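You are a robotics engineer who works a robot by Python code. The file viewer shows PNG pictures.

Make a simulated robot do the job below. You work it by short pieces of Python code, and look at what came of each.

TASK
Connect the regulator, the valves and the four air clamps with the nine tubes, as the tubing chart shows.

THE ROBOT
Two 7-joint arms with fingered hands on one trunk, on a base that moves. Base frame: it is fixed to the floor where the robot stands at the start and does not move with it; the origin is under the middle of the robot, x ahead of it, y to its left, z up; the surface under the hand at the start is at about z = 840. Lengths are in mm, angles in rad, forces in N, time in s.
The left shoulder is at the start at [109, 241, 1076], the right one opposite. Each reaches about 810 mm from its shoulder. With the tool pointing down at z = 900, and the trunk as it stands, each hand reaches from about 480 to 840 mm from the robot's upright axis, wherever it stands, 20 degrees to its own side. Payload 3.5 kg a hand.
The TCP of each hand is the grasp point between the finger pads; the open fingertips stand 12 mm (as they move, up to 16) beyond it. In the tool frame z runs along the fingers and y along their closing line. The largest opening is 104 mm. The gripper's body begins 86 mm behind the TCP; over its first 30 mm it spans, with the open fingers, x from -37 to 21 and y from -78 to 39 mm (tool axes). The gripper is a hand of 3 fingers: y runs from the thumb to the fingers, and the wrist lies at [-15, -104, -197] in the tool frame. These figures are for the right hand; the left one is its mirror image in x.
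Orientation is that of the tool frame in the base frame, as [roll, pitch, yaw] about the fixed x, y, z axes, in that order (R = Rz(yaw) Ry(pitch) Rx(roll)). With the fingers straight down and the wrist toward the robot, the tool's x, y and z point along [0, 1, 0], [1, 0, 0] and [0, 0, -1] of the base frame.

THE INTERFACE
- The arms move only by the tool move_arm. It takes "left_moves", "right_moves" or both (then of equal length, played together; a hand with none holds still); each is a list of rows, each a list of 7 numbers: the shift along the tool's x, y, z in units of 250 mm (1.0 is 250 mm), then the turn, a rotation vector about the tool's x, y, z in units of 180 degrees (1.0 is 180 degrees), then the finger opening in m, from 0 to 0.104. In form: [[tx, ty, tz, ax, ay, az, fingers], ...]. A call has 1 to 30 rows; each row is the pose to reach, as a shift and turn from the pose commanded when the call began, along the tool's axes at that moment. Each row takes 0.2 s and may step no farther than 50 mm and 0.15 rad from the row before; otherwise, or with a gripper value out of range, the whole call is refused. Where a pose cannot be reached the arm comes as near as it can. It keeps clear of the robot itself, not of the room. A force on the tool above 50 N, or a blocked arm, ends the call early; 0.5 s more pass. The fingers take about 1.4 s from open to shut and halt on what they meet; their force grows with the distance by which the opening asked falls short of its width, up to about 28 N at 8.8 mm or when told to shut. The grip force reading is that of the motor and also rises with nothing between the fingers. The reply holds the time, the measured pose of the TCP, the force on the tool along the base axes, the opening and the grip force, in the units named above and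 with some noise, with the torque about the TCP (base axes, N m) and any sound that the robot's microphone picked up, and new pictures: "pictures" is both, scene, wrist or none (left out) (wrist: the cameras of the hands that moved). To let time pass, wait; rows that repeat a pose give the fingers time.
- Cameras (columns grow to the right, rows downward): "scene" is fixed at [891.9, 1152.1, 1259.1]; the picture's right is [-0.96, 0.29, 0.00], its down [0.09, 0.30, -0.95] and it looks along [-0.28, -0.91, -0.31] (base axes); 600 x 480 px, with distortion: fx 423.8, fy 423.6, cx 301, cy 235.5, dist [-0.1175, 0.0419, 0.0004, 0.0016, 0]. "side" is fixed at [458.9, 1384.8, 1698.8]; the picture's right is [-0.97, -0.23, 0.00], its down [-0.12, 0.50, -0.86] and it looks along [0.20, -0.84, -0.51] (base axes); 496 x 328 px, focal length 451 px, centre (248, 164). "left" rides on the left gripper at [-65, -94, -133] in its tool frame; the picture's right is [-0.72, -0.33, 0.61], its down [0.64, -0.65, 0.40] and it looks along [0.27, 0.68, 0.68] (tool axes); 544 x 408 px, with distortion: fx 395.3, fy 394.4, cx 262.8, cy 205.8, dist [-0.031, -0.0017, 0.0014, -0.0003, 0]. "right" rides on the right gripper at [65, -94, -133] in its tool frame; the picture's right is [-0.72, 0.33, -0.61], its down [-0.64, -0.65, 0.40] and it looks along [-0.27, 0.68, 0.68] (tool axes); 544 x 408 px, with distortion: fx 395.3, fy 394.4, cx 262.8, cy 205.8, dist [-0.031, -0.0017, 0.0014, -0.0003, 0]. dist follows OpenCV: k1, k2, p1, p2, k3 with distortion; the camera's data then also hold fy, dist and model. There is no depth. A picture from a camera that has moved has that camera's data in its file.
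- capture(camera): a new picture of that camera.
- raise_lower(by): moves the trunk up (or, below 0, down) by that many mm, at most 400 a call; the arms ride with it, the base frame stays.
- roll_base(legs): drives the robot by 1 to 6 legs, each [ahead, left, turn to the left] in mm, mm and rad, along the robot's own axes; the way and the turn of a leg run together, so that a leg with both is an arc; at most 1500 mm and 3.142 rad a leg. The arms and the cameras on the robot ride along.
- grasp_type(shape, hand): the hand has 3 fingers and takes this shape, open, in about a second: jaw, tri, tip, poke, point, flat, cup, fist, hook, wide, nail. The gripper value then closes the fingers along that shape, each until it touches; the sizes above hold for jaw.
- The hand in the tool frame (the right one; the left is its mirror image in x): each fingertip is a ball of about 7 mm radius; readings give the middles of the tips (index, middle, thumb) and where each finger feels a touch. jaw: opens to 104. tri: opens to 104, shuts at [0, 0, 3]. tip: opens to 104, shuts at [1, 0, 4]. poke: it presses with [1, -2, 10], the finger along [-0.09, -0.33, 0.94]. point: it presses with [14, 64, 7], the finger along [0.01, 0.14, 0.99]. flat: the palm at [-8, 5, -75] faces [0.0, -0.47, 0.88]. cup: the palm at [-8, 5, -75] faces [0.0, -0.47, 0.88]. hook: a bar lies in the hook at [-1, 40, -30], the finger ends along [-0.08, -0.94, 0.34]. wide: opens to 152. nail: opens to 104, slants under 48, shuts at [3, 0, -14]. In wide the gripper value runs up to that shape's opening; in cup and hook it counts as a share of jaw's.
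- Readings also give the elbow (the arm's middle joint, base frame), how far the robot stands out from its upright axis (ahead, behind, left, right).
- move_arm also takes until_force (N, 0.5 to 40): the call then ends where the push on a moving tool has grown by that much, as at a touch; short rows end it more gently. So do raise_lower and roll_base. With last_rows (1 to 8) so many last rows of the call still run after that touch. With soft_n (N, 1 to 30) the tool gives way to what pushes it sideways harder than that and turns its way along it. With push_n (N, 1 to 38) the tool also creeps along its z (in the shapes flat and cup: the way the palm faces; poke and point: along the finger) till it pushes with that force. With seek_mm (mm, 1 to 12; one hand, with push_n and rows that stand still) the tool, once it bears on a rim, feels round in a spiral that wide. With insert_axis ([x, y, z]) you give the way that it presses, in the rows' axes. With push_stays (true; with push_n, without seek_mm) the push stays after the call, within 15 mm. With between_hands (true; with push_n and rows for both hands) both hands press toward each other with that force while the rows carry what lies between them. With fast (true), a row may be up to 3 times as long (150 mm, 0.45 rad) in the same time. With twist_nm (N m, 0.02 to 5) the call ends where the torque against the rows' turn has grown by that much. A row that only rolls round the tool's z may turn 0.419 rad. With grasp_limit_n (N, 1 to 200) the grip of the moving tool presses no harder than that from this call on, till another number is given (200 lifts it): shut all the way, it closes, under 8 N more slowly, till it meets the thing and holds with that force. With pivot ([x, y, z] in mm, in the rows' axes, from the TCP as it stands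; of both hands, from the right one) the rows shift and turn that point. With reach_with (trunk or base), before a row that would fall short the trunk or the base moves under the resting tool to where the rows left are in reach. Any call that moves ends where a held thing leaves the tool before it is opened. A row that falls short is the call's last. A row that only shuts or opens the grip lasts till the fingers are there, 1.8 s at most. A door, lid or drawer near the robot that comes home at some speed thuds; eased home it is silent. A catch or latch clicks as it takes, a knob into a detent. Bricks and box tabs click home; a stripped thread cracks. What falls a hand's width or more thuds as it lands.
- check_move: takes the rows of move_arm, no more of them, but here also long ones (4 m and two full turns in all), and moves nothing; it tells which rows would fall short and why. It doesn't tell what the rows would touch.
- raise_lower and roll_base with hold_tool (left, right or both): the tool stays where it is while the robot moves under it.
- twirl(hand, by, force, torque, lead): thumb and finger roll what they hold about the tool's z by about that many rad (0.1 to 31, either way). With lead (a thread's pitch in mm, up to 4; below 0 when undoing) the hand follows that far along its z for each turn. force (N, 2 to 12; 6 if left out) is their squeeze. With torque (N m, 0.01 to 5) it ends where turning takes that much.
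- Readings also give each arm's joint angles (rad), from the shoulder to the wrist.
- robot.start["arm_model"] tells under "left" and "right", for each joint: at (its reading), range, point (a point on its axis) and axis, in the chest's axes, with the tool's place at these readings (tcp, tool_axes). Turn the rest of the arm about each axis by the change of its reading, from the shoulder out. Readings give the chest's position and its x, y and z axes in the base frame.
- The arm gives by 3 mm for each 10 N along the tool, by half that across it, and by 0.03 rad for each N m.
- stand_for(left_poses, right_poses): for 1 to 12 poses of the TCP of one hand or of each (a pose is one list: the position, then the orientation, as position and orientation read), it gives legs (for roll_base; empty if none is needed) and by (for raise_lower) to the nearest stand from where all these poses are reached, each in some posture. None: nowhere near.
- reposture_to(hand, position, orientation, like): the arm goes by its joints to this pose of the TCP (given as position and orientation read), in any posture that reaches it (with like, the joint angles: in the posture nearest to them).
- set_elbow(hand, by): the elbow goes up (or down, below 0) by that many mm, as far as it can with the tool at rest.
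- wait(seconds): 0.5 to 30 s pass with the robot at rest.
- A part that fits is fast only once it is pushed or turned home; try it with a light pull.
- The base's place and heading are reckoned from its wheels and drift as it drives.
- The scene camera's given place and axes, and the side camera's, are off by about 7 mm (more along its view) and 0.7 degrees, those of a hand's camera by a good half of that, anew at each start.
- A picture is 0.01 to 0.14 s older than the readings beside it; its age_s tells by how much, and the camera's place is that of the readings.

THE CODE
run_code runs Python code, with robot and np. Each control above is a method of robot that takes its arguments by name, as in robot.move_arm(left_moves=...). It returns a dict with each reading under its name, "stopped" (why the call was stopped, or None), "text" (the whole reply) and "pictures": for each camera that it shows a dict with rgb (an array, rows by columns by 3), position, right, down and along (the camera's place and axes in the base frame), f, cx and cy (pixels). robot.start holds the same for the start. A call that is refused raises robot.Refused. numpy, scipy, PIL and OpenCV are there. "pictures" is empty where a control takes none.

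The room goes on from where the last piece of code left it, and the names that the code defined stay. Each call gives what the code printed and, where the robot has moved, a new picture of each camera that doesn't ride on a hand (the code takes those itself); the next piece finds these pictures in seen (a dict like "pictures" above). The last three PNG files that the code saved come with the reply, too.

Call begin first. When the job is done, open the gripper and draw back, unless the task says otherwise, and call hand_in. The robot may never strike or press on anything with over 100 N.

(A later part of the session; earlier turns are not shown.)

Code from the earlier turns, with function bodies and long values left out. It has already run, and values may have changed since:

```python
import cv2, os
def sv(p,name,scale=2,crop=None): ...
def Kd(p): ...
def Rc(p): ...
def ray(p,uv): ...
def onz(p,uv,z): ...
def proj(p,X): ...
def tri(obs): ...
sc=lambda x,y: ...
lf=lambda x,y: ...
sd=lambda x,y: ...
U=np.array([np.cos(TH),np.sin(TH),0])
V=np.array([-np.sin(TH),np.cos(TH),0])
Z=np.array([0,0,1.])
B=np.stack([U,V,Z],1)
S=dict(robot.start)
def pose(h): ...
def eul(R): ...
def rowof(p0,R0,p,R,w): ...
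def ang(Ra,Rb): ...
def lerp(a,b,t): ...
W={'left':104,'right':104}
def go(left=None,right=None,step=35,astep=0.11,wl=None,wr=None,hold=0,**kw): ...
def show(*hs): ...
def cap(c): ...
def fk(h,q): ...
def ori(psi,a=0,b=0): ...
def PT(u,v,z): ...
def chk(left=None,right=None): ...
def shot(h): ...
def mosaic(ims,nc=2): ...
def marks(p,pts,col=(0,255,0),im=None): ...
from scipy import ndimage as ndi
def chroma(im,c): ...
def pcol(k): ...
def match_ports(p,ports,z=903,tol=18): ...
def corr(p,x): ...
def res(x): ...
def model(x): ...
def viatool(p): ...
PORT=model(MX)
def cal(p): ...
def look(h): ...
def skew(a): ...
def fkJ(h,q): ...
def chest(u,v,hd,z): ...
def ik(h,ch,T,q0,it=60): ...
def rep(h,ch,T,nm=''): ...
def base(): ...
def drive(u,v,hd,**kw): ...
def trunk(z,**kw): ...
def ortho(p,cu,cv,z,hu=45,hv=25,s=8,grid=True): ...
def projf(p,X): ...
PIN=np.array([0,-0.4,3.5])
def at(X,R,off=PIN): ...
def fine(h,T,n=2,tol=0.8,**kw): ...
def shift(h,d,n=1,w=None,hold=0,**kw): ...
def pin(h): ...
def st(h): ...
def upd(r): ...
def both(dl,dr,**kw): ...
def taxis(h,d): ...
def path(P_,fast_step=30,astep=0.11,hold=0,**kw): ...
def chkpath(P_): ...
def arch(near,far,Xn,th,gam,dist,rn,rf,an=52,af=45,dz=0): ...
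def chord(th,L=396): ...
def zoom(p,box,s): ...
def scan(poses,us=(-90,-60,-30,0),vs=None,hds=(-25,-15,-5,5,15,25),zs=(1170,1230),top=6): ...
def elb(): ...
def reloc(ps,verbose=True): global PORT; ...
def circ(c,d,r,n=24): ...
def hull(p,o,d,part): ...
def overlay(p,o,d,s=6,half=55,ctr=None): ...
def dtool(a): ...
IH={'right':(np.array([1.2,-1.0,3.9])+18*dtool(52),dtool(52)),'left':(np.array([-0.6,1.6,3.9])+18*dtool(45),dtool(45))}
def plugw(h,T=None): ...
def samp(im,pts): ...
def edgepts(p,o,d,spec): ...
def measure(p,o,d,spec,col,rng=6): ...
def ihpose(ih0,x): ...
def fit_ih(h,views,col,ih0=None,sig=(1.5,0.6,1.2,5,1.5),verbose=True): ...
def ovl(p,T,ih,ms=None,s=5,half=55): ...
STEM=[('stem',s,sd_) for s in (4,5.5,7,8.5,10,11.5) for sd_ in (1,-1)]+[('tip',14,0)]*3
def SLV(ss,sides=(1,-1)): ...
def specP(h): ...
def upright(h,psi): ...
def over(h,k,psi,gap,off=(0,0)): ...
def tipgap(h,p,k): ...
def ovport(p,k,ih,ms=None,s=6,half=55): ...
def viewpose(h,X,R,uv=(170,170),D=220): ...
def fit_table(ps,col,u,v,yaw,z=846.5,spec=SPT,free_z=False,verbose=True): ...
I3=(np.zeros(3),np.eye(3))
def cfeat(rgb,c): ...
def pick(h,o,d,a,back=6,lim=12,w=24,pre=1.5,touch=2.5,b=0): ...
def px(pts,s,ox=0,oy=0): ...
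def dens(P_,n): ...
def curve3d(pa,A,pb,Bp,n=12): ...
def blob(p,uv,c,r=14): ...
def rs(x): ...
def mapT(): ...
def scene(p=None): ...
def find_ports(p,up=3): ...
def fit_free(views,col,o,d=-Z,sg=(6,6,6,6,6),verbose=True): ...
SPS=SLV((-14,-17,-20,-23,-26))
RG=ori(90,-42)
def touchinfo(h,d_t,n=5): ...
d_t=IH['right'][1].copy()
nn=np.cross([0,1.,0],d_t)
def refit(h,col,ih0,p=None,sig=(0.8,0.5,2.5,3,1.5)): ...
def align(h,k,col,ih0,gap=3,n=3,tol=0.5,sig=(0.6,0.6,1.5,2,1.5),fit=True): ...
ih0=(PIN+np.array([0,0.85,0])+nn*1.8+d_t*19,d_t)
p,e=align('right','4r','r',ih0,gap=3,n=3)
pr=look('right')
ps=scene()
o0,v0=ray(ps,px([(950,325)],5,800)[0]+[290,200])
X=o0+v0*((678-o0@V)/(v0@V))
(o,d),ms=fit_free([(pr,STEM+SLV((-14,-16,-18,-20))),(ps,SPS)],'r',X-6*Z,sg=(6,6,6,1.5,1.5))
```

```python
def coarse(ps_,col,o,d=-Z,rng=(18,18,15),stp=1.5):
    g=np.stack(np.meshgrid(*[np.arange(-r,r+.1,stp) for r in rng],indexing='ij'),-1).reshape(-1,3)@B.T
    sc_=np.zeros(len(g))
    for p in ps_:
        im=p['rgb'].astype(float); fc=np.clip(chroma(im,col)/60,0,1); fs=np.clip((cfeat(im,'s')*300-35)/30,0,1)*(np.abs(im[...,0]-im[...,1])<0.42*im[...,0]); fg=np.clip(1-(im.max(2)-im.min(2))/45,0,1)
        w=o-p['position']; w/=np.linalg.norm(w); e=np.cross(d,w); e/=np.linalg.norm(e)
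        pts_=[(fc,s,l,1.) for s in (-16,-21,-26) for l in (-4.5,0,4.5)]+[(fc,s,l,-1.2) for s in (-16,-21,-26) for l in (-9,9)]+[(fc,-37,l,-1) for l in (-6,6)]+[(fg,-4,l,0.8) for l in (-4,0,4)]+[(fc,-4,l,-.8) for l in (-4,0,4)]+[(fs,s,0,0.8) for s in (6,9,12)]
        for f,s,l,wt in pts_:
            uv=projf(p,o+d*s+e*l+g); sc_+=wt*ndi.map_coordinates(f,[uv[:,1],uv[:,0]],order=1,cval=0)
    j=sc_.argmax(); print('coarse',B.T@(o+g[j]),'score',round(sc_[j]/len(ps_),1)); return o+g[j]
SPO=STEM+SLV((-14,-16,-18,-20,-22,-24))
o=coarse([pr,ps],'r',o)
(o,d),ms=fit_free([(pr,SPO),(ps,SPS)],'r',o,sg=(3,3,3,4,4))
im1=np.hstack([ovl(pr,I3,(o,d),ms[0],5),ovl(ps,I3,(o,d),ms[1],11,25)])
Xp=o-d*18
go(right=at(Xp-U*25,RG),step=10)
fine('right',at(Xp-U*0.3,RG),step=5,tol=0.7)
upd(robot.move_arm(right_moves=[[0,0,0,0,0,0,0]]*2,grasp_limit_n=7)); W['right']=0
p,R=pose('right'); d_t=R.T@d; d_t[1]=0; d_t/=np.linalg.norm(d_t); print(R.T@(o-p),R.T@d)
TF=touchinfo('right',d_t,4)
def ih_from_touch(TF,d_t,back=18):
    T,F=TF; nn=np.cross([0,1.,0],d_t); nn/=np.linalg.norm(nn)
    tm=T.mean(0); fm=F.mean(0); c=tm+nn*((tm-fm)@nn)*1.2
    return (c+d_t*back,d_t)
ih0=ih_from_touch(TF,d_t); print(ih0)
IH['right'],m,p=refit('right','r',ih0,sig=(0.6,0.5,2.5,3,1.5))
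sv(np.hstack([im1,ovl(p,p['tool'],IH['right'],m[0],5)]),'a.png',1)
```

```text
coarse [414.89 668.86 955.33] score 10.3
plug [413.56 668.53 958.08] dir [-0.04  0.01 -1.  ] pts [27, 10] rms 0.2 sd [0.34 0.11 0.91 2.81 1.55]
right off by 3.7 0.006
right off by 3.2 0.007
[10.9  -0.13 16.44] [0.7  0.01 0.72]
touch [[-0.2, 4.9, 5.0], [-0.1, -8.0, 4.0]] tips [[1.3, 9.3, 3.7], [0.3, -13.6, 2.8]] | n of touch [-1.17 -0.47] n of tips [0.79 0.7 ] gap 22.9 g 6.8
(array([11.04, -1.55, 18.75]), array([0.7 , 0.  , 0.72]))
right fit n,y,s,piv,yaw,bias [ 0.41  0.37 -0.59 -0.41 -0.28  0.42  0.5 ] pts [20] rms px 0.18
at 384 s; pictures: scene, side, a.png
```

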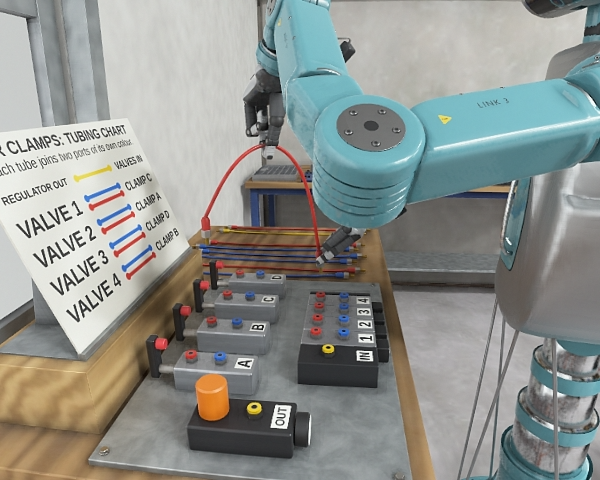

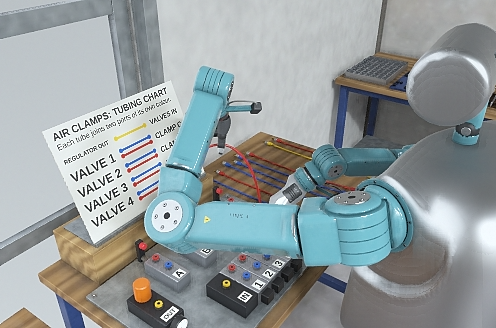

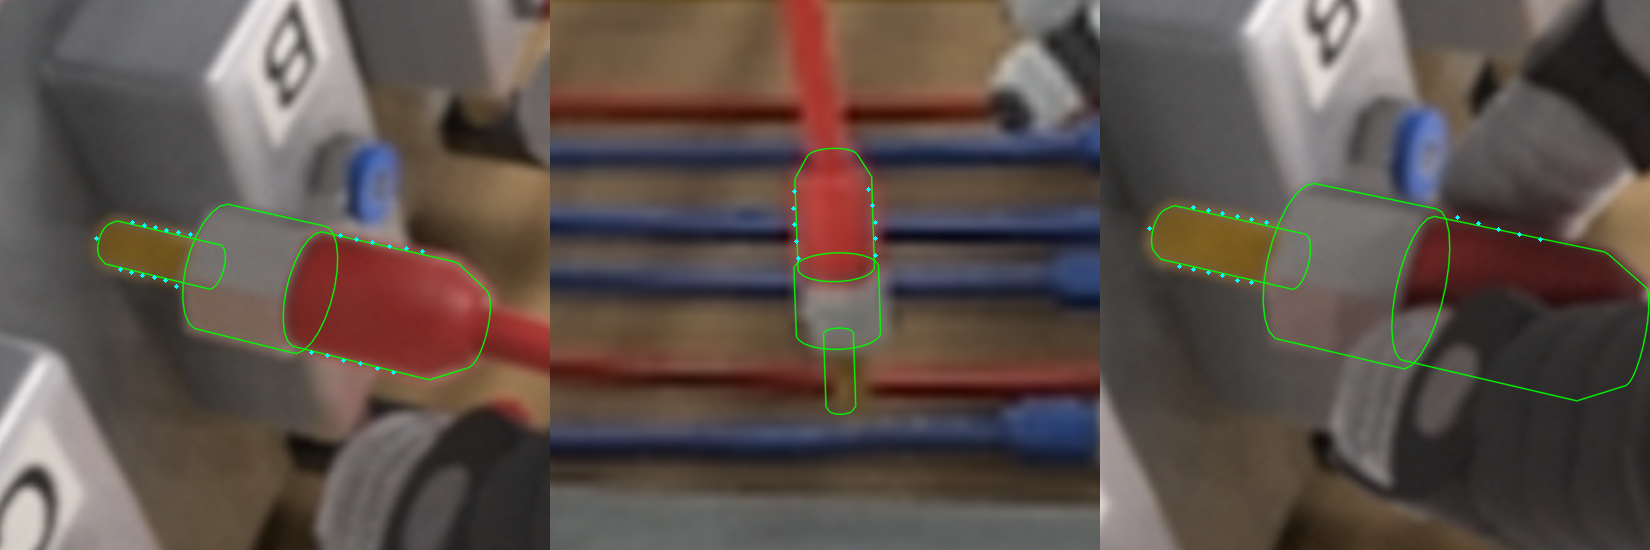

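```python
def noff(TF,d_t):
    T,F=TF; nn=np.cross([0,1.,0],d_t); nn/=np.linalg.norm(nn); nn*=-np.sign(nn[2])
    tm=T.mean(0); fm=F.mean(0); c=tm+nn*((tm-fm)@nn)*1.2
    return (c-PIN)@nn*0.6,nn      # + : deeper in the hand; 0.6 takes out the fingers' give
def recentre(h,TF,d_t,lim=7,n=3,tol=0.7):
    for i in range(n):
        e,nn=noff(TF,d_t); print(' offset',round(e,2))
        if abs(e)<tol: break
        shift(h,[0,0,0],w=22,hold=1)
        shift(h,pose(h)[1]@nn*e*1.15,n=2); upd(robot.wait(seconds=3))
        upd(robot.move_arm(**{h+'_moves':[[0,0,0,0,0,0,0]]*2},grasp_limit_n=lim)); W[h]=0
        TF=touchinfo(h,d_t,4)
    return TF
TF=recentre('right',TF,d_t)
ih0=ih_from_touch(TF,d_t); print(ih0)
IH['right'],m,p=refit('right','r',ih0,sig=(0.6,0.5,2.5,3,1.5))
sv(ovl(p,p['tool'],IH['right'],m[0],5),'a.png',1)
```

```text
offset -1.62
touch [[1.9, 4.8, 3.2], [1.2, -7.6, 2.2]] tips [[0.4, 10.1, 4.4], [-0.3, -12.6, 3.0]] | n of touch [1.61 1.77] n of tips [-0.34  0.13] gap 22.7 g 6.8
 offset 2.3
touch [[0.1, 7.0, 4.0], [0.2, -6.0, 3.1]] tips [[1.4, 12.0, 4.2], [-0.1, -10.6, 3.1]] | n of touch [-0.24  0.39] n of tips [0.52 0.21] gap 22.6 g 7.0
 offset -0.17
(array([12.42,  0.52, 16.68]), array([0.7 , 0.  , 0.72]))
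right fit n,y,s,piv,yaw,bias [-0.35 -0.39 -0.37 -0.05 -0.07 -0.03  0.39] pts [20] rms px 0.15
at 403 s; pictures: scene, side, a.png
```

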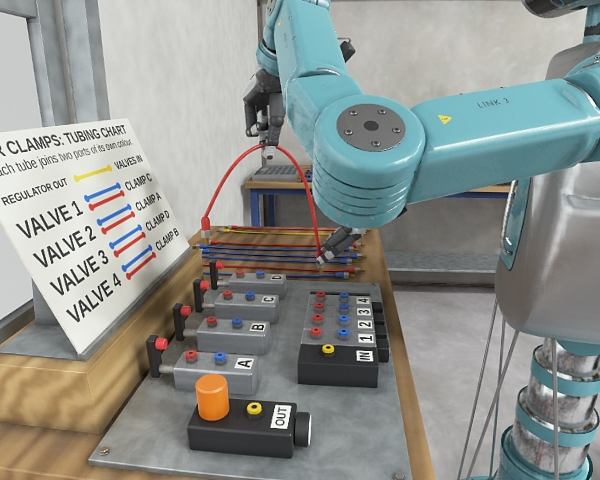

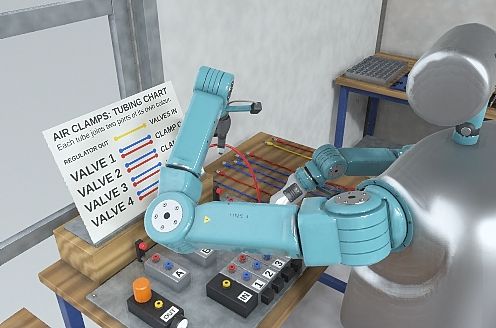

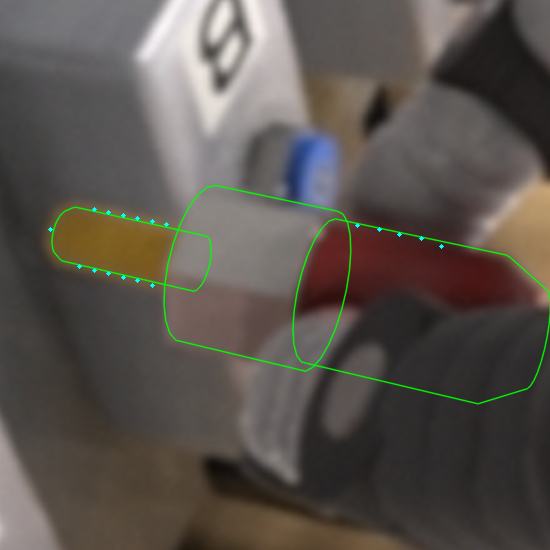

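```python
upd(robot.move_arm(right_moves=[[0,0,0,0,0,0,0]]*2,grasp_limit_n=12))
T=over('right','4r',90,6); dz=T[0]-pose('right')[0]
go(right=T,left=(pose('left')[0]+dz-Z*18,pose('left')[1]),step=8)
p,e=align('right','4r','r',IH['right'],gap=2.5,n=3,sig=(0.5,0.5,0.7,1.5,1))
ps=scene(); ps['T']=p['tool']
sv(np.hstack([ovport(p,'4r',IH['right'],s=6),ovport(ps,'4r',IH['right'],s=22,half=15)]),'a.png',1); st('right')
```

```text
right fit n,y,s,piv,yaw,bias [-0.04  0.06 -0.51 -1.01 -0.27  0.24  0.46] pts [20] rms px 0.21
 align err [-2.51 -1.36 -4.99] dl [-0.28 -0.76  0.2 ] ['2r', '3r', '4r', '2b', '3b', '4b'] axis [ 0.02 -0.  ]
 align err [1.69 0.36 0.12] dl [ 0.2  -0.24 -0.2 ] ['2r', '3r', '2b', '3b', '4b'] axis [ 0.02 -0.  ]
 align err [-0.23  0.27 -0.05] dl [ 0.44 -0.73 -0.49] ['2r', '3r', '3b', '4b'] axis [ 0.02 -0.  ]
right pin [411.98 666.06 935.09] F [ 0.02 -0.32  1.1 ] w 10.4 g 12.0 tips [[1.4, 12.0, 4.2], [0.5, -10.8, 3.8]] touch [[0.4, 8.0, 4.2], None, [-1.3, -5.9, 2.8]]
at 410 s; pictures: scene, side, a.png
```

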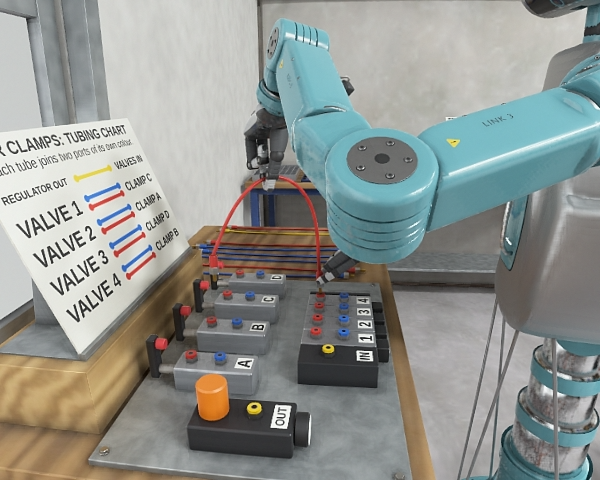

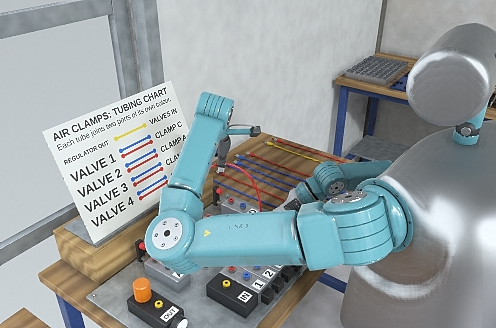

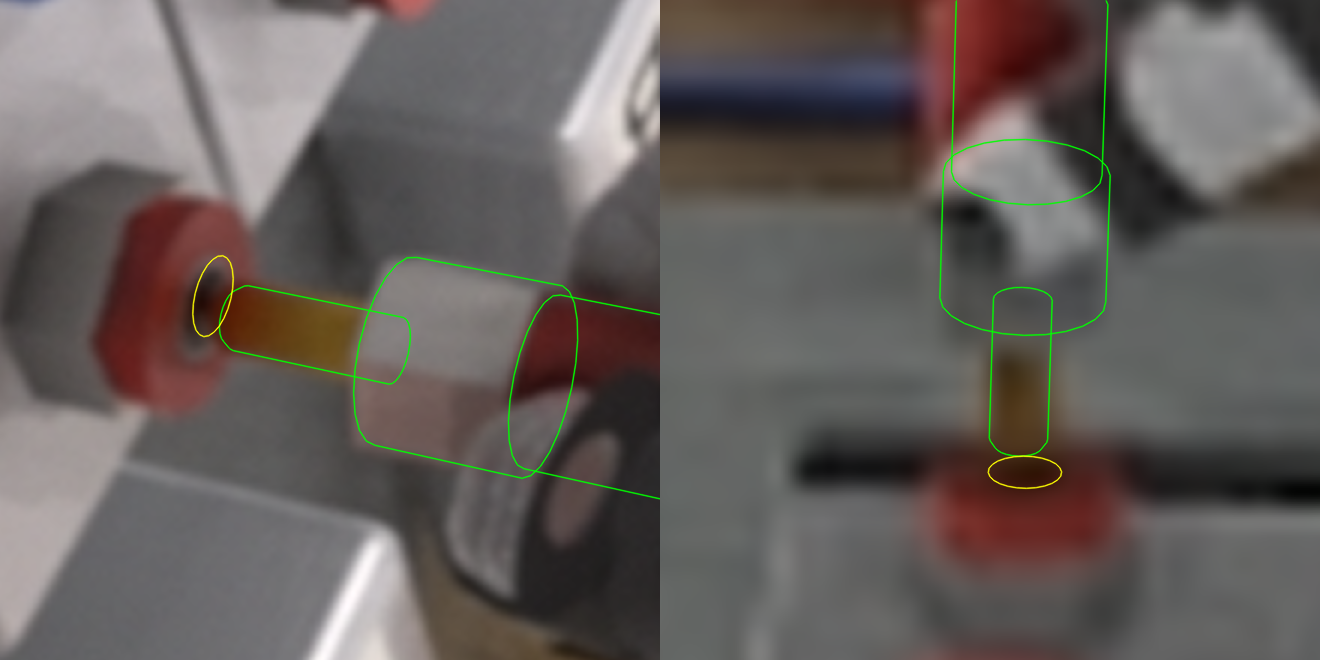

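```python
def Fm(h): return B.T@np.array(S.get(h+'_mean force',S[h+'_contact_force']))
def depth(h,k):
    o,d=plugw(h); return B.T@(o+14*d-PORT[k])
ims=[]
for i in range(12):
    shift('right',-Z*1.5,n=1,hold=3)
    print(i,'tip',depth('right','4r'),'F',Fm('right'),S['right_fingertips'][::2],S['right_grip_force'])
    if i%2==1 or np.linalg.norm(Fm('right'))>4: p=cap('right'); ims.append(zoom(p,(180,230,300,320),4))
    if np.linalg.norm(Fm('right'))>4: break
sv(mosaic(ims,3),'a.png',1)
```

```text
0 tip [ 0.36 -0.4   0.95] F [0.22 0.28 0.19] [[1.4, 12.0, 4.2], [0.5, -10.8, 3.8]] 12.2
1 tip [ 0.69 -0.15 -1.15] F [ 0.07 -0.23  0.14] [[1.4, 12.0, 4.2], [0.5, -10.8, 3.8]] 12.4
2 tip [ 0.77  0.07 -0.54] F [0.25 0.   0.86] [[1.4, 12.0, 4.2], [0.5, -10.8, 3.8]] 12.6
3 tip [-0.04 -0.05 -2.34] F [-0.02 -0.28  2.11] [[1.4, 12.0, 4.2], [-0.3, -11.5, 2.1]] 11.9
4 tip [ 0.88  0.48 -4.54] F [-0.23 -0.04  3.78] [[1.4, 12.0, 4.2], [-0.6, -10.0, 2.4]] 11.8
5 tip [ 1.43  1.37 -3.33] F [-0.45 -0.09  5.49] [[2.4, 11.7, 4.3], [-0.3, -11.1, 3.3]] 12.3
at 416 s; pictures: scene, side, a.png
```

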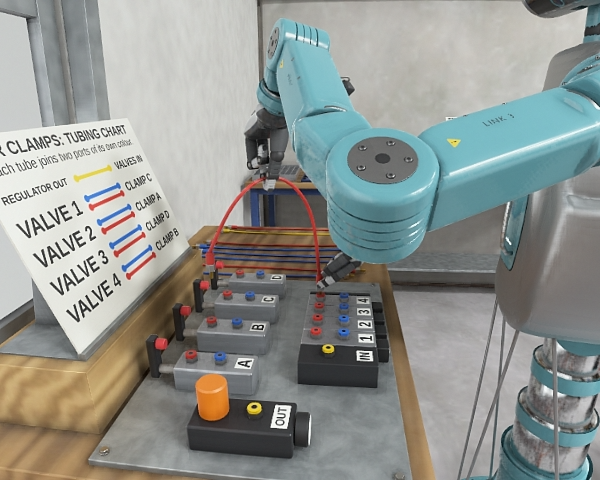

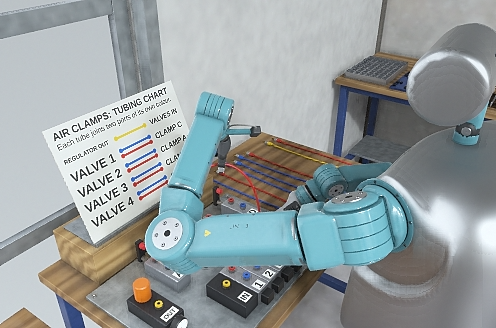

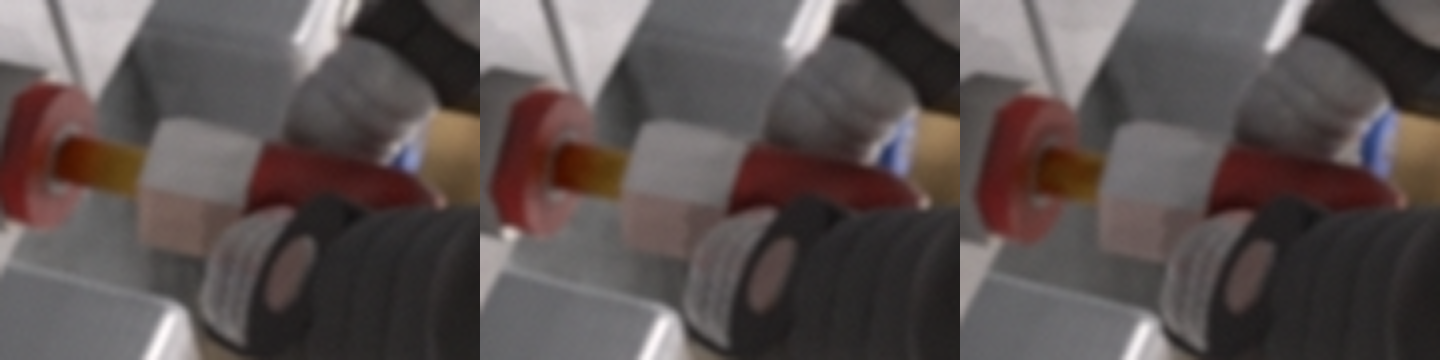

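```python
upd(robot.move_arm(right_moves=[[0,0,0,0,0,0,0]]*2,grasp_limit_n=18))
ims=[]
for i in range(10):
    r=shift('right',-Z*1.5,n=1,hold=3)
    print(i,'tip',depth('right','4r'),'F',Fm('right'),S['right_fingertips'][::2],S['right_grip_force'],r['stopped'])
    p=cap('right'); ims.append(zoom(p,(180,230,300,320),3))
    if np.linalg.norm(Fm('right'))>16 or r['stopped']: break
sv(mosaic(ims,4),'a.png',1); print(r['text'])
```

```text
0 tip [-3.33  1.55 -6.54] F [-7.86 -0.9   3.38] [[1.0, 5.7, 1.8], [1.7, -6.0, 1.4]] 17.5 None
1 tip [-3.21  1.72 -6.43] F [-8.98 -1.82  6.97] [[1.9, 6.1, 1.5], [1.7, -6.0, 1.4]] 18.3 None
2 tip [-3.08  1.85 -6.51] F [-9.7  -2.03  9.69] [[1.9, 6.1, 1.5], [1.7, -6.0, 1.4]] 17.5 None
3 tip [-3.08  1.93 -6.71] F [-9.48 -1.41 11.42] [[1.9, 6.1, 1.5], [1.7, -6.0, 1.4]] 18.3 None
4 tip [-3.3   1.94 -6.91] F [-9.56 -1.46 12.71] [[1.9, 6.1, 1.5], [1.7, -6.0, 1.4]] 17.6 None
5 tip [-2.44  0.54 -8.4 ] F [-10.55  -1.87  13.79] [[1.9, 6.1, 1.5], [1.2, -5.4, 0.8]] 17.5 None
time: 424.6
left_position: [736.6, 485.3, 1126.0]
left_orientation: [3.14, -0.003, 0.372]
left_contact_force: [0.3, 0.3, -1.3]
left_mean force: [0.15, 0.04, -0.49]
left_ft_torque: [-0.01, 0.02, 0.02]
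left_width: 0.0
left_grip_force: 10.5
left_shape: tip
left_fingertips: [[-2.1, 3.2, 3.8], [9.2, -2.1, -58.8], [0.7, -4.6, 3.6]]
left_joint angles: [1.19, 0.799, -0.717, 1.915, 1.127, -1.546, 0.382]
left_elbow: [707.1, 825.1, 1178.1]
right_position: [630.9, 462.3, 927.0]
right_orientation: [3.134, 0.782, 2.747]
right_contact_force: [-10.7, 3.0, 14.7]
right_mean force: [-10.46, 2.31, 13.79]
right_ft_torque: [-0.04, -0.03, -0.08]
right_width: 6.7
right_grip_force: 17.5
right_shape: tip
right_fingertips: [[1.9, 6.1, 1.5], [-9.3, -2.2, -57.6], [1.2, -5.4, 0.8]]
right_touch: [[-2.5, 4.0, 8.0], -, [-3.4, -4.9, 8.2]]
right_joint angles: [0.92, 0.237, -1.319, 1.709, 0.658, -0.737, -0.771]
right_elbow: [229.0, 275.7, 1061.7]
right joints allow a turn about the tool's z of: [0.873, -2.967]
trunk travel left (down, up): [-354.0, 400.0]
robot x, y, heading: [216.5, 672.6, -0.741]
stands out: [559.0, 240.0, 520.0, 345.0]
chest position: [236.4, 651.4, 1260.8]
chest axes: [[0.7397, -0.6674, -0.0863], [0.6699, 0.7424, 0.0007], [0.0636, -0.0583, 0.9963]]
at 425 s; pictures: scene, side, a.png
```

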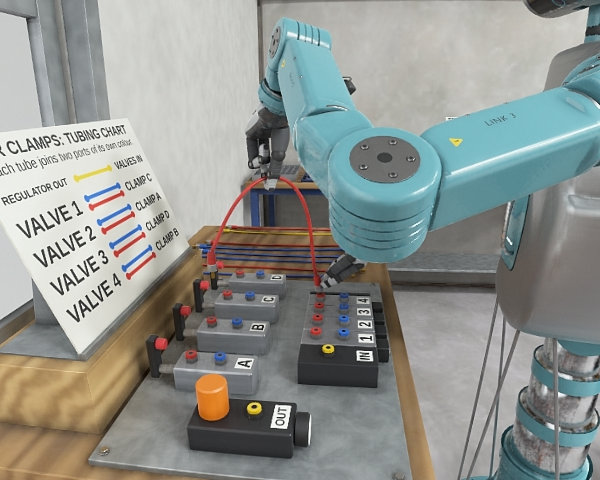

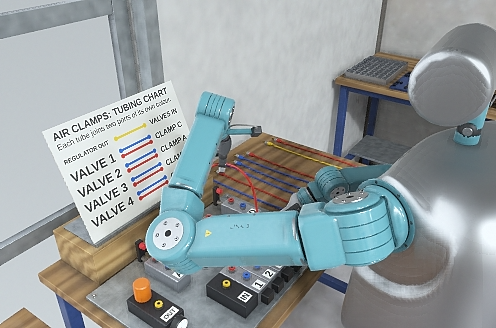

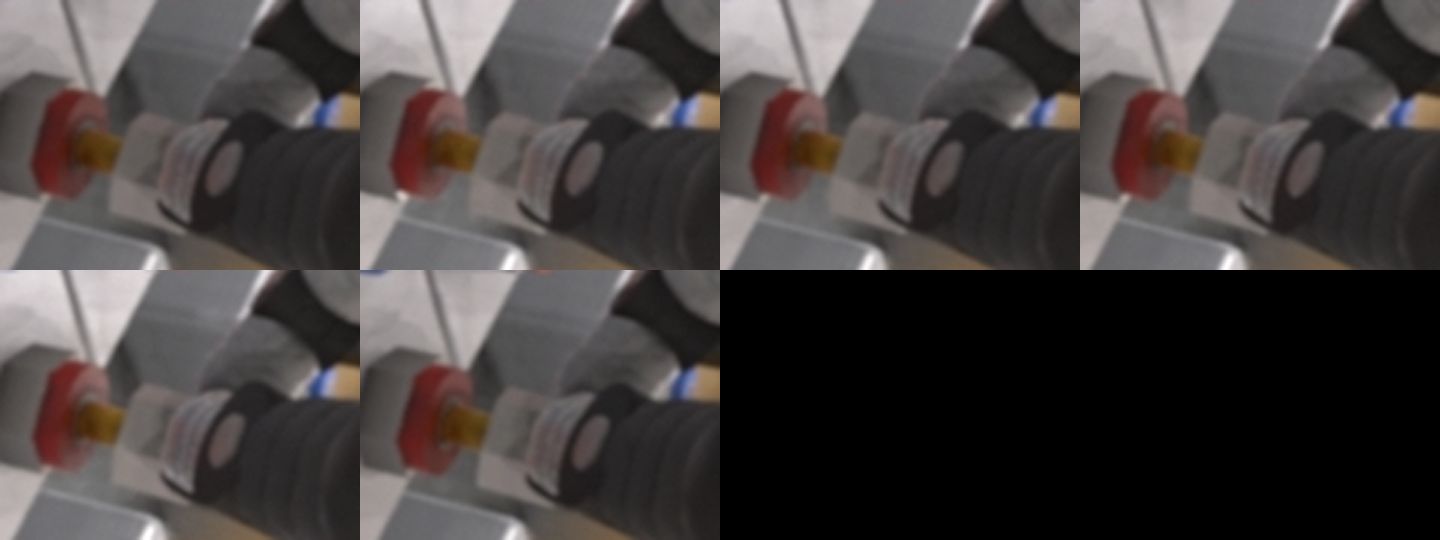

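```python
shift('right',Z*5-U*2,n=3,hold=2); print(Fm('right'))
shift('right',[0,0,0],w=28,hold=3); print(Fm('right'))
upd(robot.wait(seconds=3))
pr=look('right'); ps=scene()
(o,d),ms=fit_free([(pr,SPO),(ps,SPS)],'r',PORT['4r']+Z*9,sg=(3,3,3,8,8))
print('tip',B.T@(o+14*d-PORT['4r']))
sv(np.hstack([ovl(pr,I3,(o,d),ms[0],6),ovl(ps,I3,(o,d),ms[1],13,25)[:650].repeat(1,0)[:650].tolist() and cv2.resize(ovl(ps,I3,(o,d),ms[1],13,25),(660,660))]),'a.png',1)
```

```text
[-6.7   0.45  6.08]
[-1.08 -0.04  0.1 ]
plug [417.12 669.92 906.98] dir [ 0.04  0.02 -1.  ] pts [21, 10] rms 0.66 sd [0.5  0.16 1.29 4.7  2.71]
tip [ 5.24  2.01 -8.73]
at 434 s; pictures: scene, side, a.png
```

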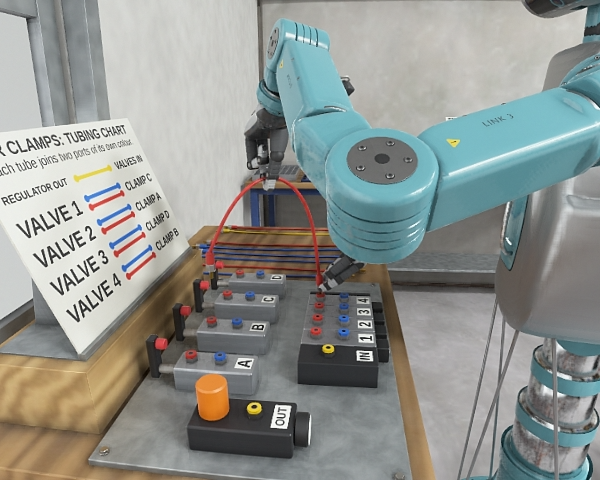

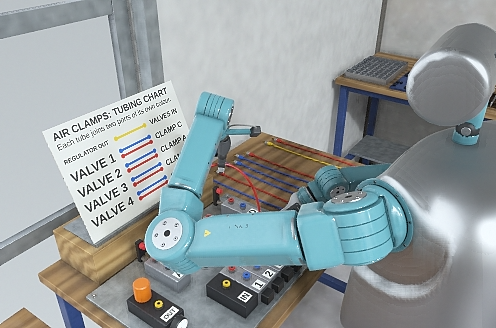

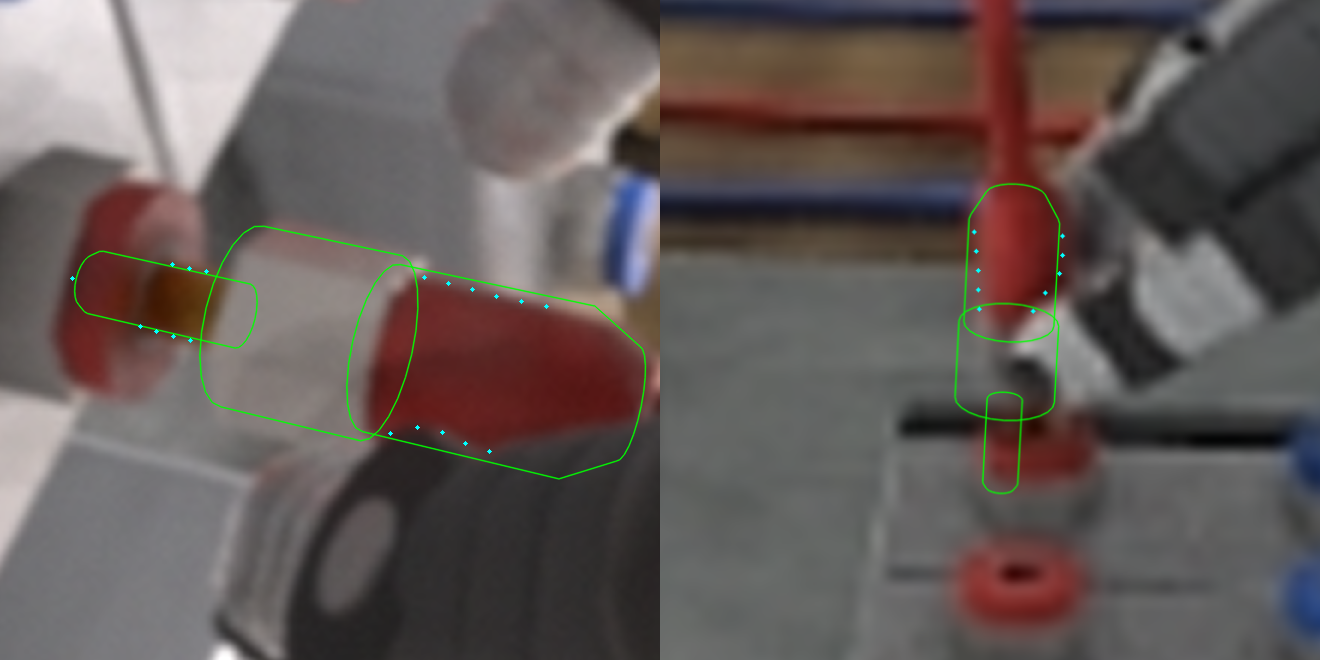

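```python
print(pin('right'),B.T@PORT['4r'])
Rp=ori(90,-35)
go(right=at(PORT['4r']+U*(-3)+V*0.5+Z*52,Rp),step=6,wr=26)
fine('right',at(PORT['4r']+U*6+V*0.5+Z*52,Rp),step=5)
a=look('right'); sa=scene()
upd(robot.move_arm(right_moves=[[0,0,0,0,0,0,0]]*2,grasp_limit_n=7)); W['right']=0
TF=touchinfo('right',dtool(55),3)
b=look('right'); sb=scene()
def zp(p,X,half,s):
    c=projf(p,X)[0]; x0,y0=int(c[0]-half),int(c[1]-half)
    M=np.array([[s,0,-(x0-.5)*s-.5],[0,s,-(y0-.5)*s-.5]],float)
    return cv2.warpAffine(p['rgb'].astype(np.uint8),M,(2*half*s,2*half*s),flags=cv2.INTER_CUBIC)
X=PORT['4r']+Z*28
sv(mosaic([zp(a,X,75,3),zp(sa,X,25,9),zp(b,X,75,3),zp(sb,X,25,9)],4),'a.png',1); st('right')
```

```text
[407.05 667.81 926.3 ] [412.47 668.21 901.72]
right off by 4.8 0.008
no touch
right pin [418.64 669.32 955.64] F [-0.23  0.55  1.4 ] w 0.0 g 6.5 tips [[1.1, 5.2, 3.9], [-0.7, -10.1, 4.4]] touch None
at 442 s; pictures: scene, side, a.png
```

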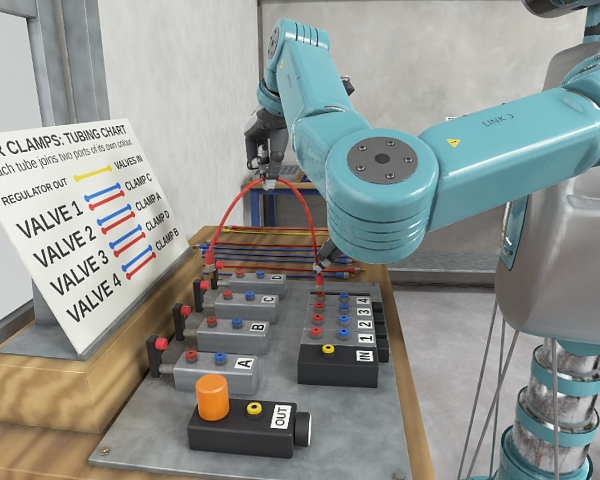

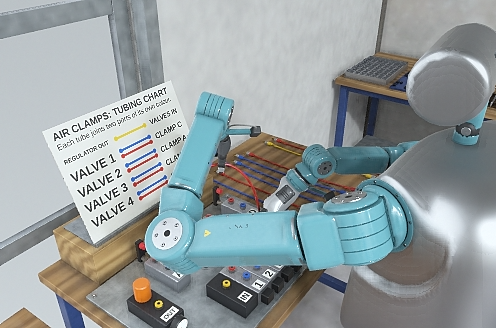

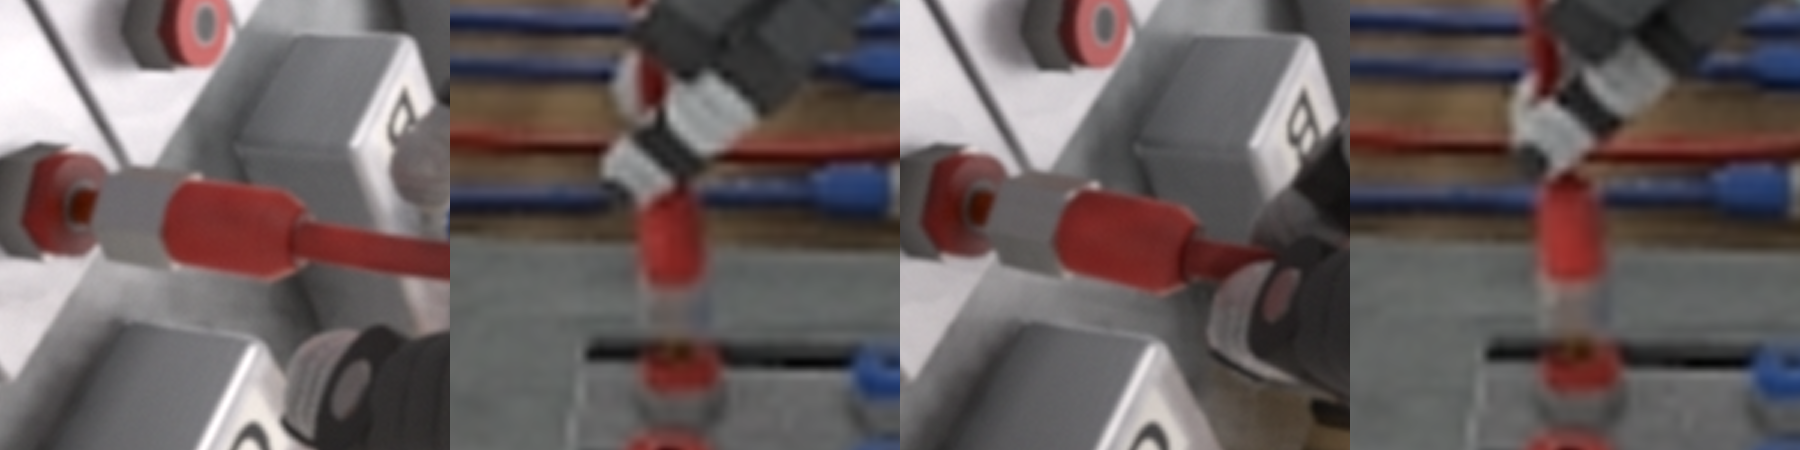

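```python
shift('right',[0,0,0],w=10,hold=2); st('right')
shift('right',-U*2.5,n=1)
r=shift('right',-Z*14,n=14,until_force=2); st('right')
upd(robot.move_arm(right_moves=[[0,0,0,0,0,0,0]]*2,grasp_limit_n=8)); W['right']=0; st('right')
ims=[zp(look('right'),X,60,3)]
for i in range(10):
    r=shift('right',-Z*2-U*(0.6 if i<4 else 0),n=1,hold=3)
    print(i,'pin',pin('right')-B.T@PORT['4r'],'F',Fm('right'),S['right_fingertips'][::2],S.get('right_touch'),S['right_grip_force'],r['stopped'])
    ims.append(zp(look('right'),X,60,3))
    f=Fm('right')
    if f[2]>22 or np.hypot(f[0],f[1])>6 or r['stopped']: break
sv(mosaic(ims,4),'a.png',1)
```

```text
right pin [418.77 669.26 955.24] F [-0.29 -0.34  1.3 ] w 10.5 g 0.1 tips [[0.6, 11.9, 3.9], [-0.8, -13.4, 2.7]] touch None
right pin [415.27 668.57 939.84] F [ 0.61  0.36 -0.1 ] w 10.5 g 0.1 tips [[0.6, 11.9, 3.9], [-0.8, -13.4, 2.7]] touch [None, None, [2.1, -6.9, 4.9]]
right pin [415.27 668.57 940.14] F [-0.17  0.15  2.1 ] w 6.6 g 4.5 tips [[0.6, 11.6, 4.8], [0.3, -11.3, 3.4]] touch [[3.3, 7.3, 4.7], None, [2.8, -6.4, 5.0]]
0 pin [ 2.75  0.79 37.62] F [ 0.41 -0.22  3.77] [[1.0, 9.4, 4.7], [-1.3, -10.6, 3.5]] [[2.4, 6.0, 5.0], None, [3.2, -5.8, 3.1]] 7.8 None
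1 pin [ 2.33  0.51 36.82] F [ 0.31 -0.24  6.17] [[1.0, 9.4, 4.7], [-1.3, -10.6, 3.5]] [[3.8, 6.5, 4.9], None, [1.3, -5.8, 4.0]] 7.9 None
2 pin [ 1.47  0.48 36.22] F [0.34 0.22 7.66] [[1.0, 9.4, 4.7], [-2.0, -11.0, 3.1]] [[1.5, 6.0, 5.2], None, [1.7, -6.5, 3.9]] 7.6 None
3 pin [ 2.56  0.5  35.62] F [0.52 0.28 8.77] [[1.0, 9.4, 4.7], [-2.0, -11.0, 3.1]] [[1.8, 5.7, 4.0], None, [0.3, -5.8, 4.0]] 8.4 None
4 pin [ 1.23  0.59 33.03] F [ 0.71 -0.52 11.02] [[1.0, 9.4, 4.7], [-2.0, -11.0, 3.1]] [[1.6, 6.5, 3.4], None, [1.6, -7.0, 4.3]] 8.0 None
>> heard: snap
5 pin [ 1.97  0.35 31.73] F [ 1.   -0.61  9.77] [[1.0, 9.4, 4.7], [-2.0, -11.0, 3.1]] [[2.8, 5.9, 3.8], None, [1.0, -7.4, 3.8]] 8.0 None
6 pin [ 1.77  0.59 31.23] F [ 1.03 -1.4  10.76] [[1.0, 9.4, 4.7], [-2.0, -11.0, 3.1]] [[2.4, 5.8, 4.3], None, [0.7, -6.6, 4.0]] 7.6 None
7 pin [ 2.89  0.5  29.24] F [ 1.19 -1.73 12.97] [[1.0, 9.4, 4.7], [-2.0, -11.0, 3.1]] [[2.1, 6.3, 4.5], None, [0.8, -6.6, 3.7]] 8.3 None
8 pin [ 3.81 -0.2  22.93] F [ 3.35 -1.49  9.7 ] [[1.0, 9.4, 4.7], [0.3, -11.1, 3.2]] [[2.7, 5.4, 2.7], None, [1.4, -5.7, 2.3]] 8.0 None
9 pin [ 4.7  -1.02 20.23] F [ 5.83 -0.72  6.52] [[1.0, 9.4, 4.7], [-0.3, -9.8, 3.6]] [[3.1, 5.5, 2.1], None, [2.4, -5.5, 1.1]] 8.3 None
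at 465 s; pictures: scene, side, a.png
```

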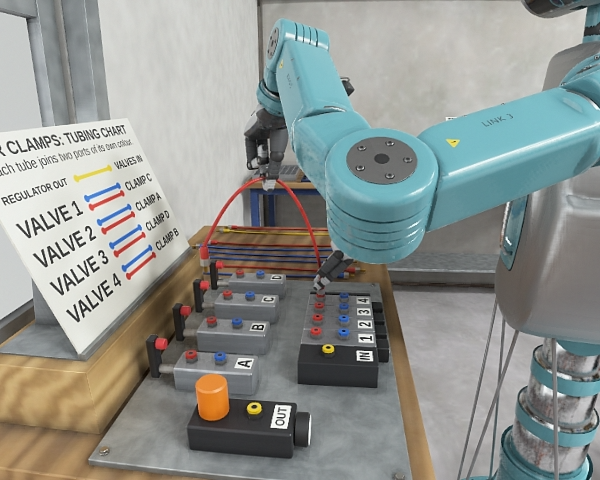

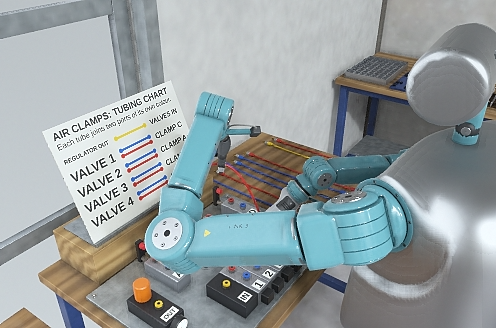

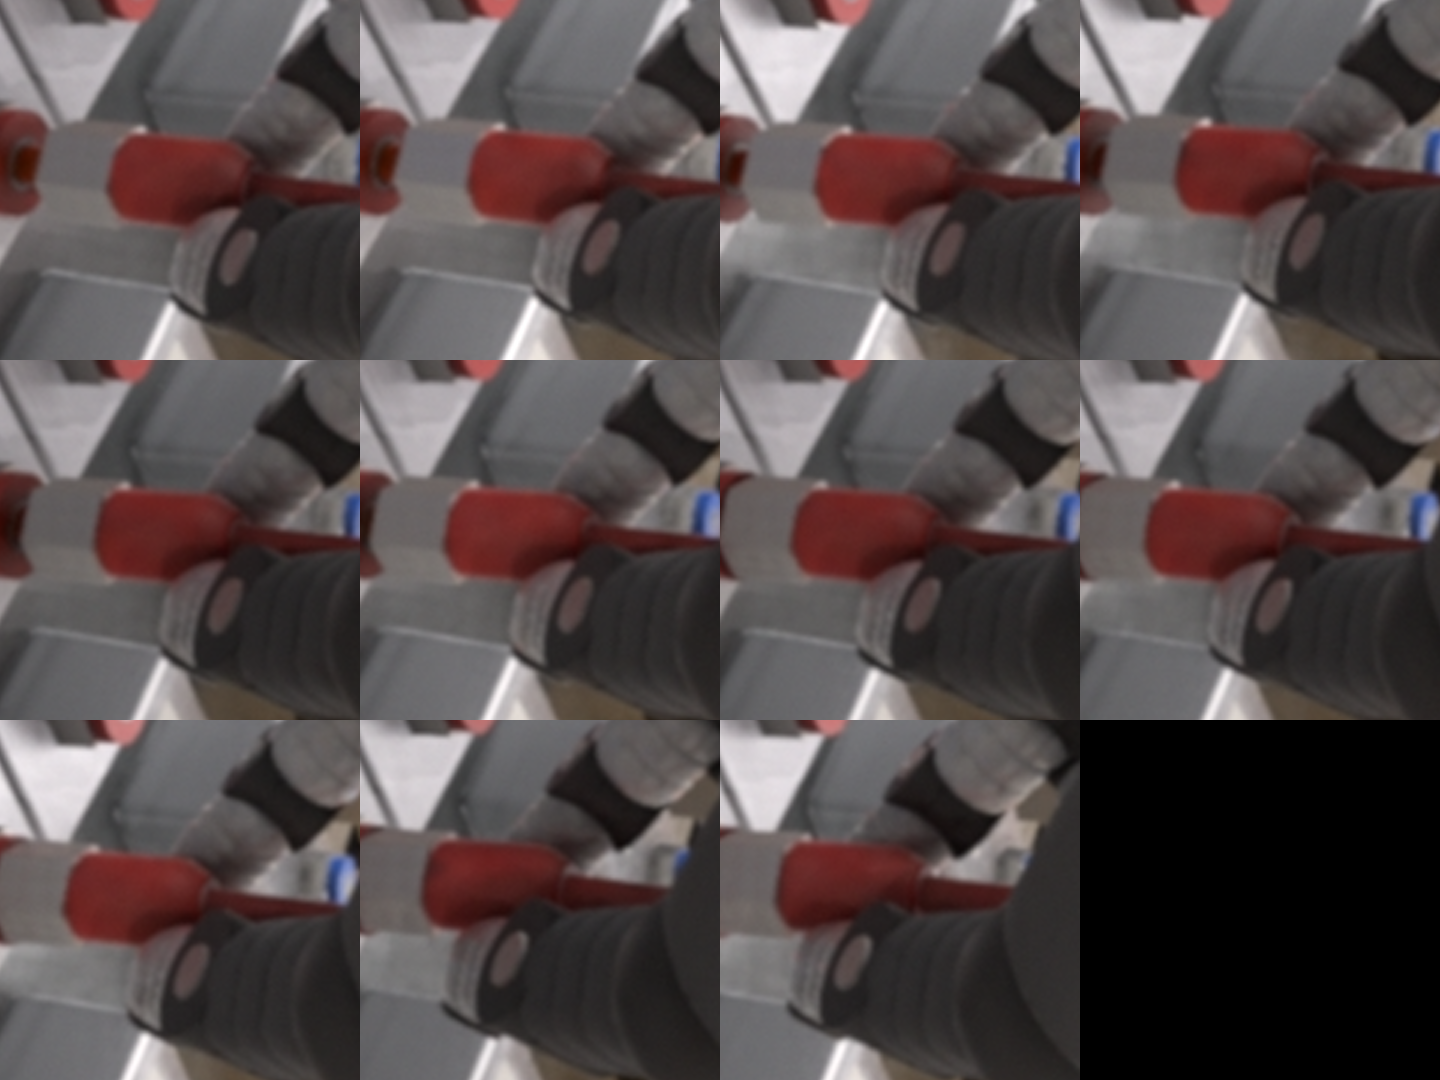

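```python
shift('right',[0,0,0],w=24,hold=2); print(Fm('right'))
fine('right',at(PORT['4r']+Z*22,Rp),step=4)
upd(robot.move_arm(right_moves=[[0,0,0,0,0,0,0]]*2,grasp_limit_n=8)); W['right']=0
shift('right',[0,0,0],hold=3); print(Fm('right'),pin('right'))
for i in range(3):
    shift('right',Z*1.5,n=1,hold=3); print(Fm('right'),pin('right'))
    if Fm('right')[2]<-3: break
shift('right',[0,0,0],w=26,hold=2)
shift('right',-U*30+Z*25,n=5)
a=look('right')
sv(np.hstack([ovl(a,I3,(PORT['4r'],-Z),None,6),cv2.resize(a['rgb'].astype(np.uint8),(880,660))]),'a.png',1)
```

```text
[ 0.51 -0.13  0.5 ]
right off by 5.9 0.01
[-0.47  1.54  0.75] [410.7  666.77 924.63]
[-0.77  1.96 -1.36] [413.04 667.1  924.73]
[-0.67  1.39 -4.3 ] [411.07 666.38 925.93]
at 481 s; pictures: scene, side, a.png
```

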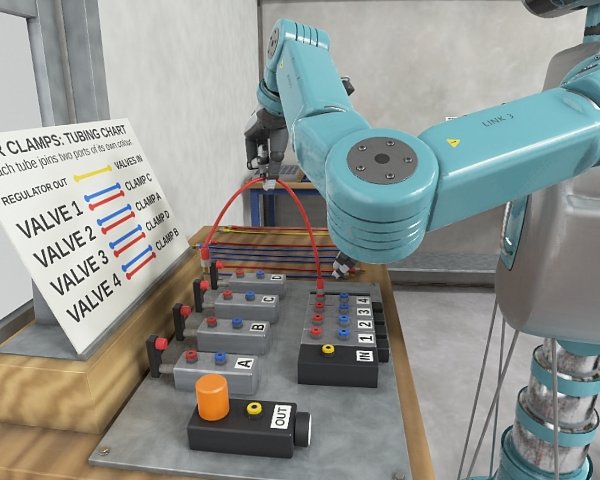

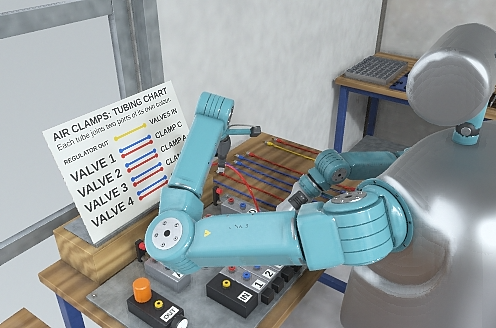

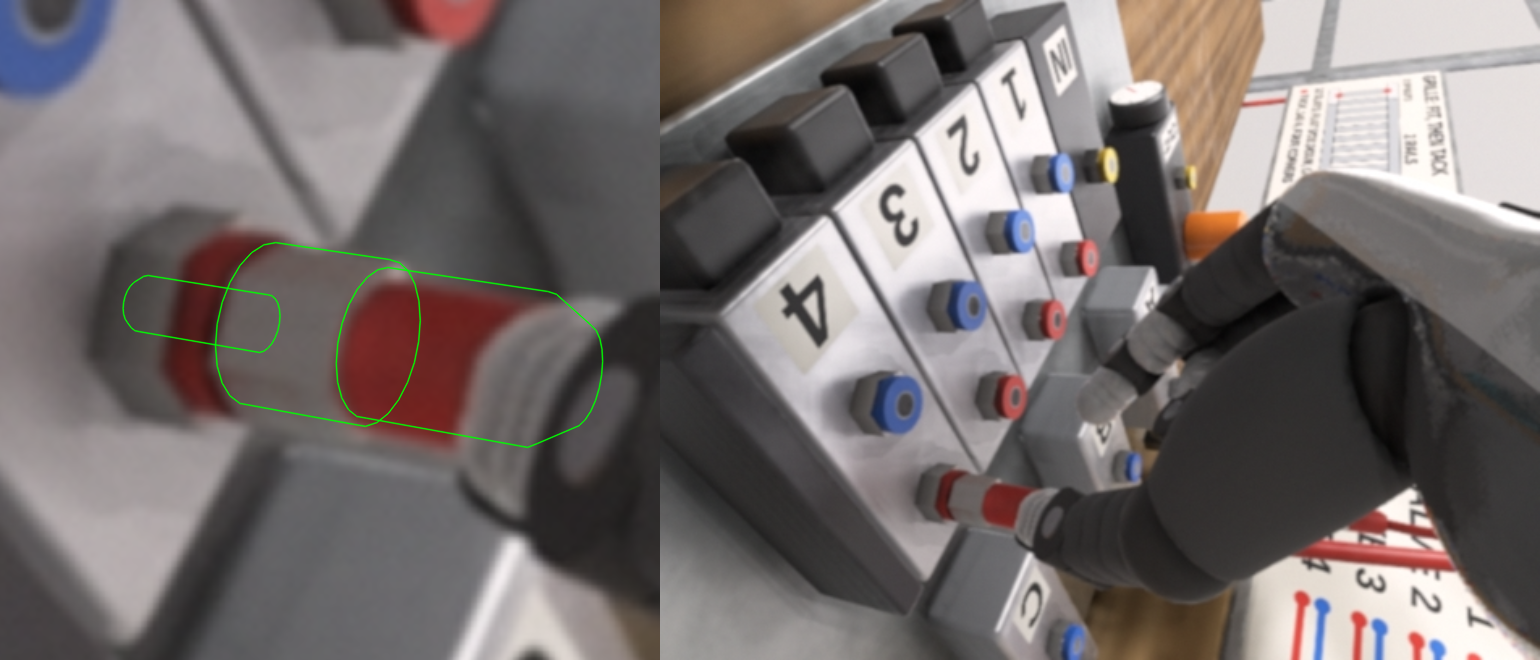

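```python
DONE=['4r']
go(right=at(PT(380,600,1040),ori(100,-25)),step=15)
ps=scene(); pr=look('right'); st('left')
def trace(p,col,A,Bq,h=None,wid=25):
    """tube points in the vertical plane through A and Bq, from its colour; returns the rectified picture"""
    c=(Bq-A)*[1,1,0]; L=np.linalg.norm(c); c/=L
    ss=np.arange(-60,L+160,0.5); zs=np.arange(1300,880,-0.5)
    SS,ZZ=np.meshgrid(ss,zs); X=A*[1,1,0]+SS[...,None]*c+ZZ[...,None]*Z
    uv=projf(p,X.reshape(-1,3)).astype(np.float32).reshape(*SS.shape,2)
    im=cv2.remap(p['rgb'].astype(np.uint8),uv[...,0],uv[...,1],cv2.INTER_CUBIC)
    for s_ in range(-50,int(L+160),50):
        x=int((s_+60)*2); im[:,x]=(0,160,0); cv2.putText(im,str(s_),(x+2,12),0,0.4,(255,255,0),1)
    for z_ in range(900,1300,50):
        y=int((1300-z_)*2); im[y]=(0,160,0); cv2.putText(im,str(z_),(2,y-2),0,0.4,(255,255,0),1)
    return im,c
Ap=B@pin('left')
im,c=trace(ps,'r',PORT['4r'],Ap); print(B.T@c,np.linalg.norm((Ap-PORT['4r'])[:2]))
sv(im[200:],'a.png',1); sv(pr,'b.png',1.2)
```

```text
left pin [ 497.82  730.48 1121.2 ] F [-0.45  0.03 -0.1 ] w 0.0 g 9.8 tips [[-2.1, 3.2, 3.8], [0.7, -4.6, 3.6]] touch None
[0.81 0.59 0.  ] 105.65451272887668
at 484 s; pictures: scene, side, a.png, b.png
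```

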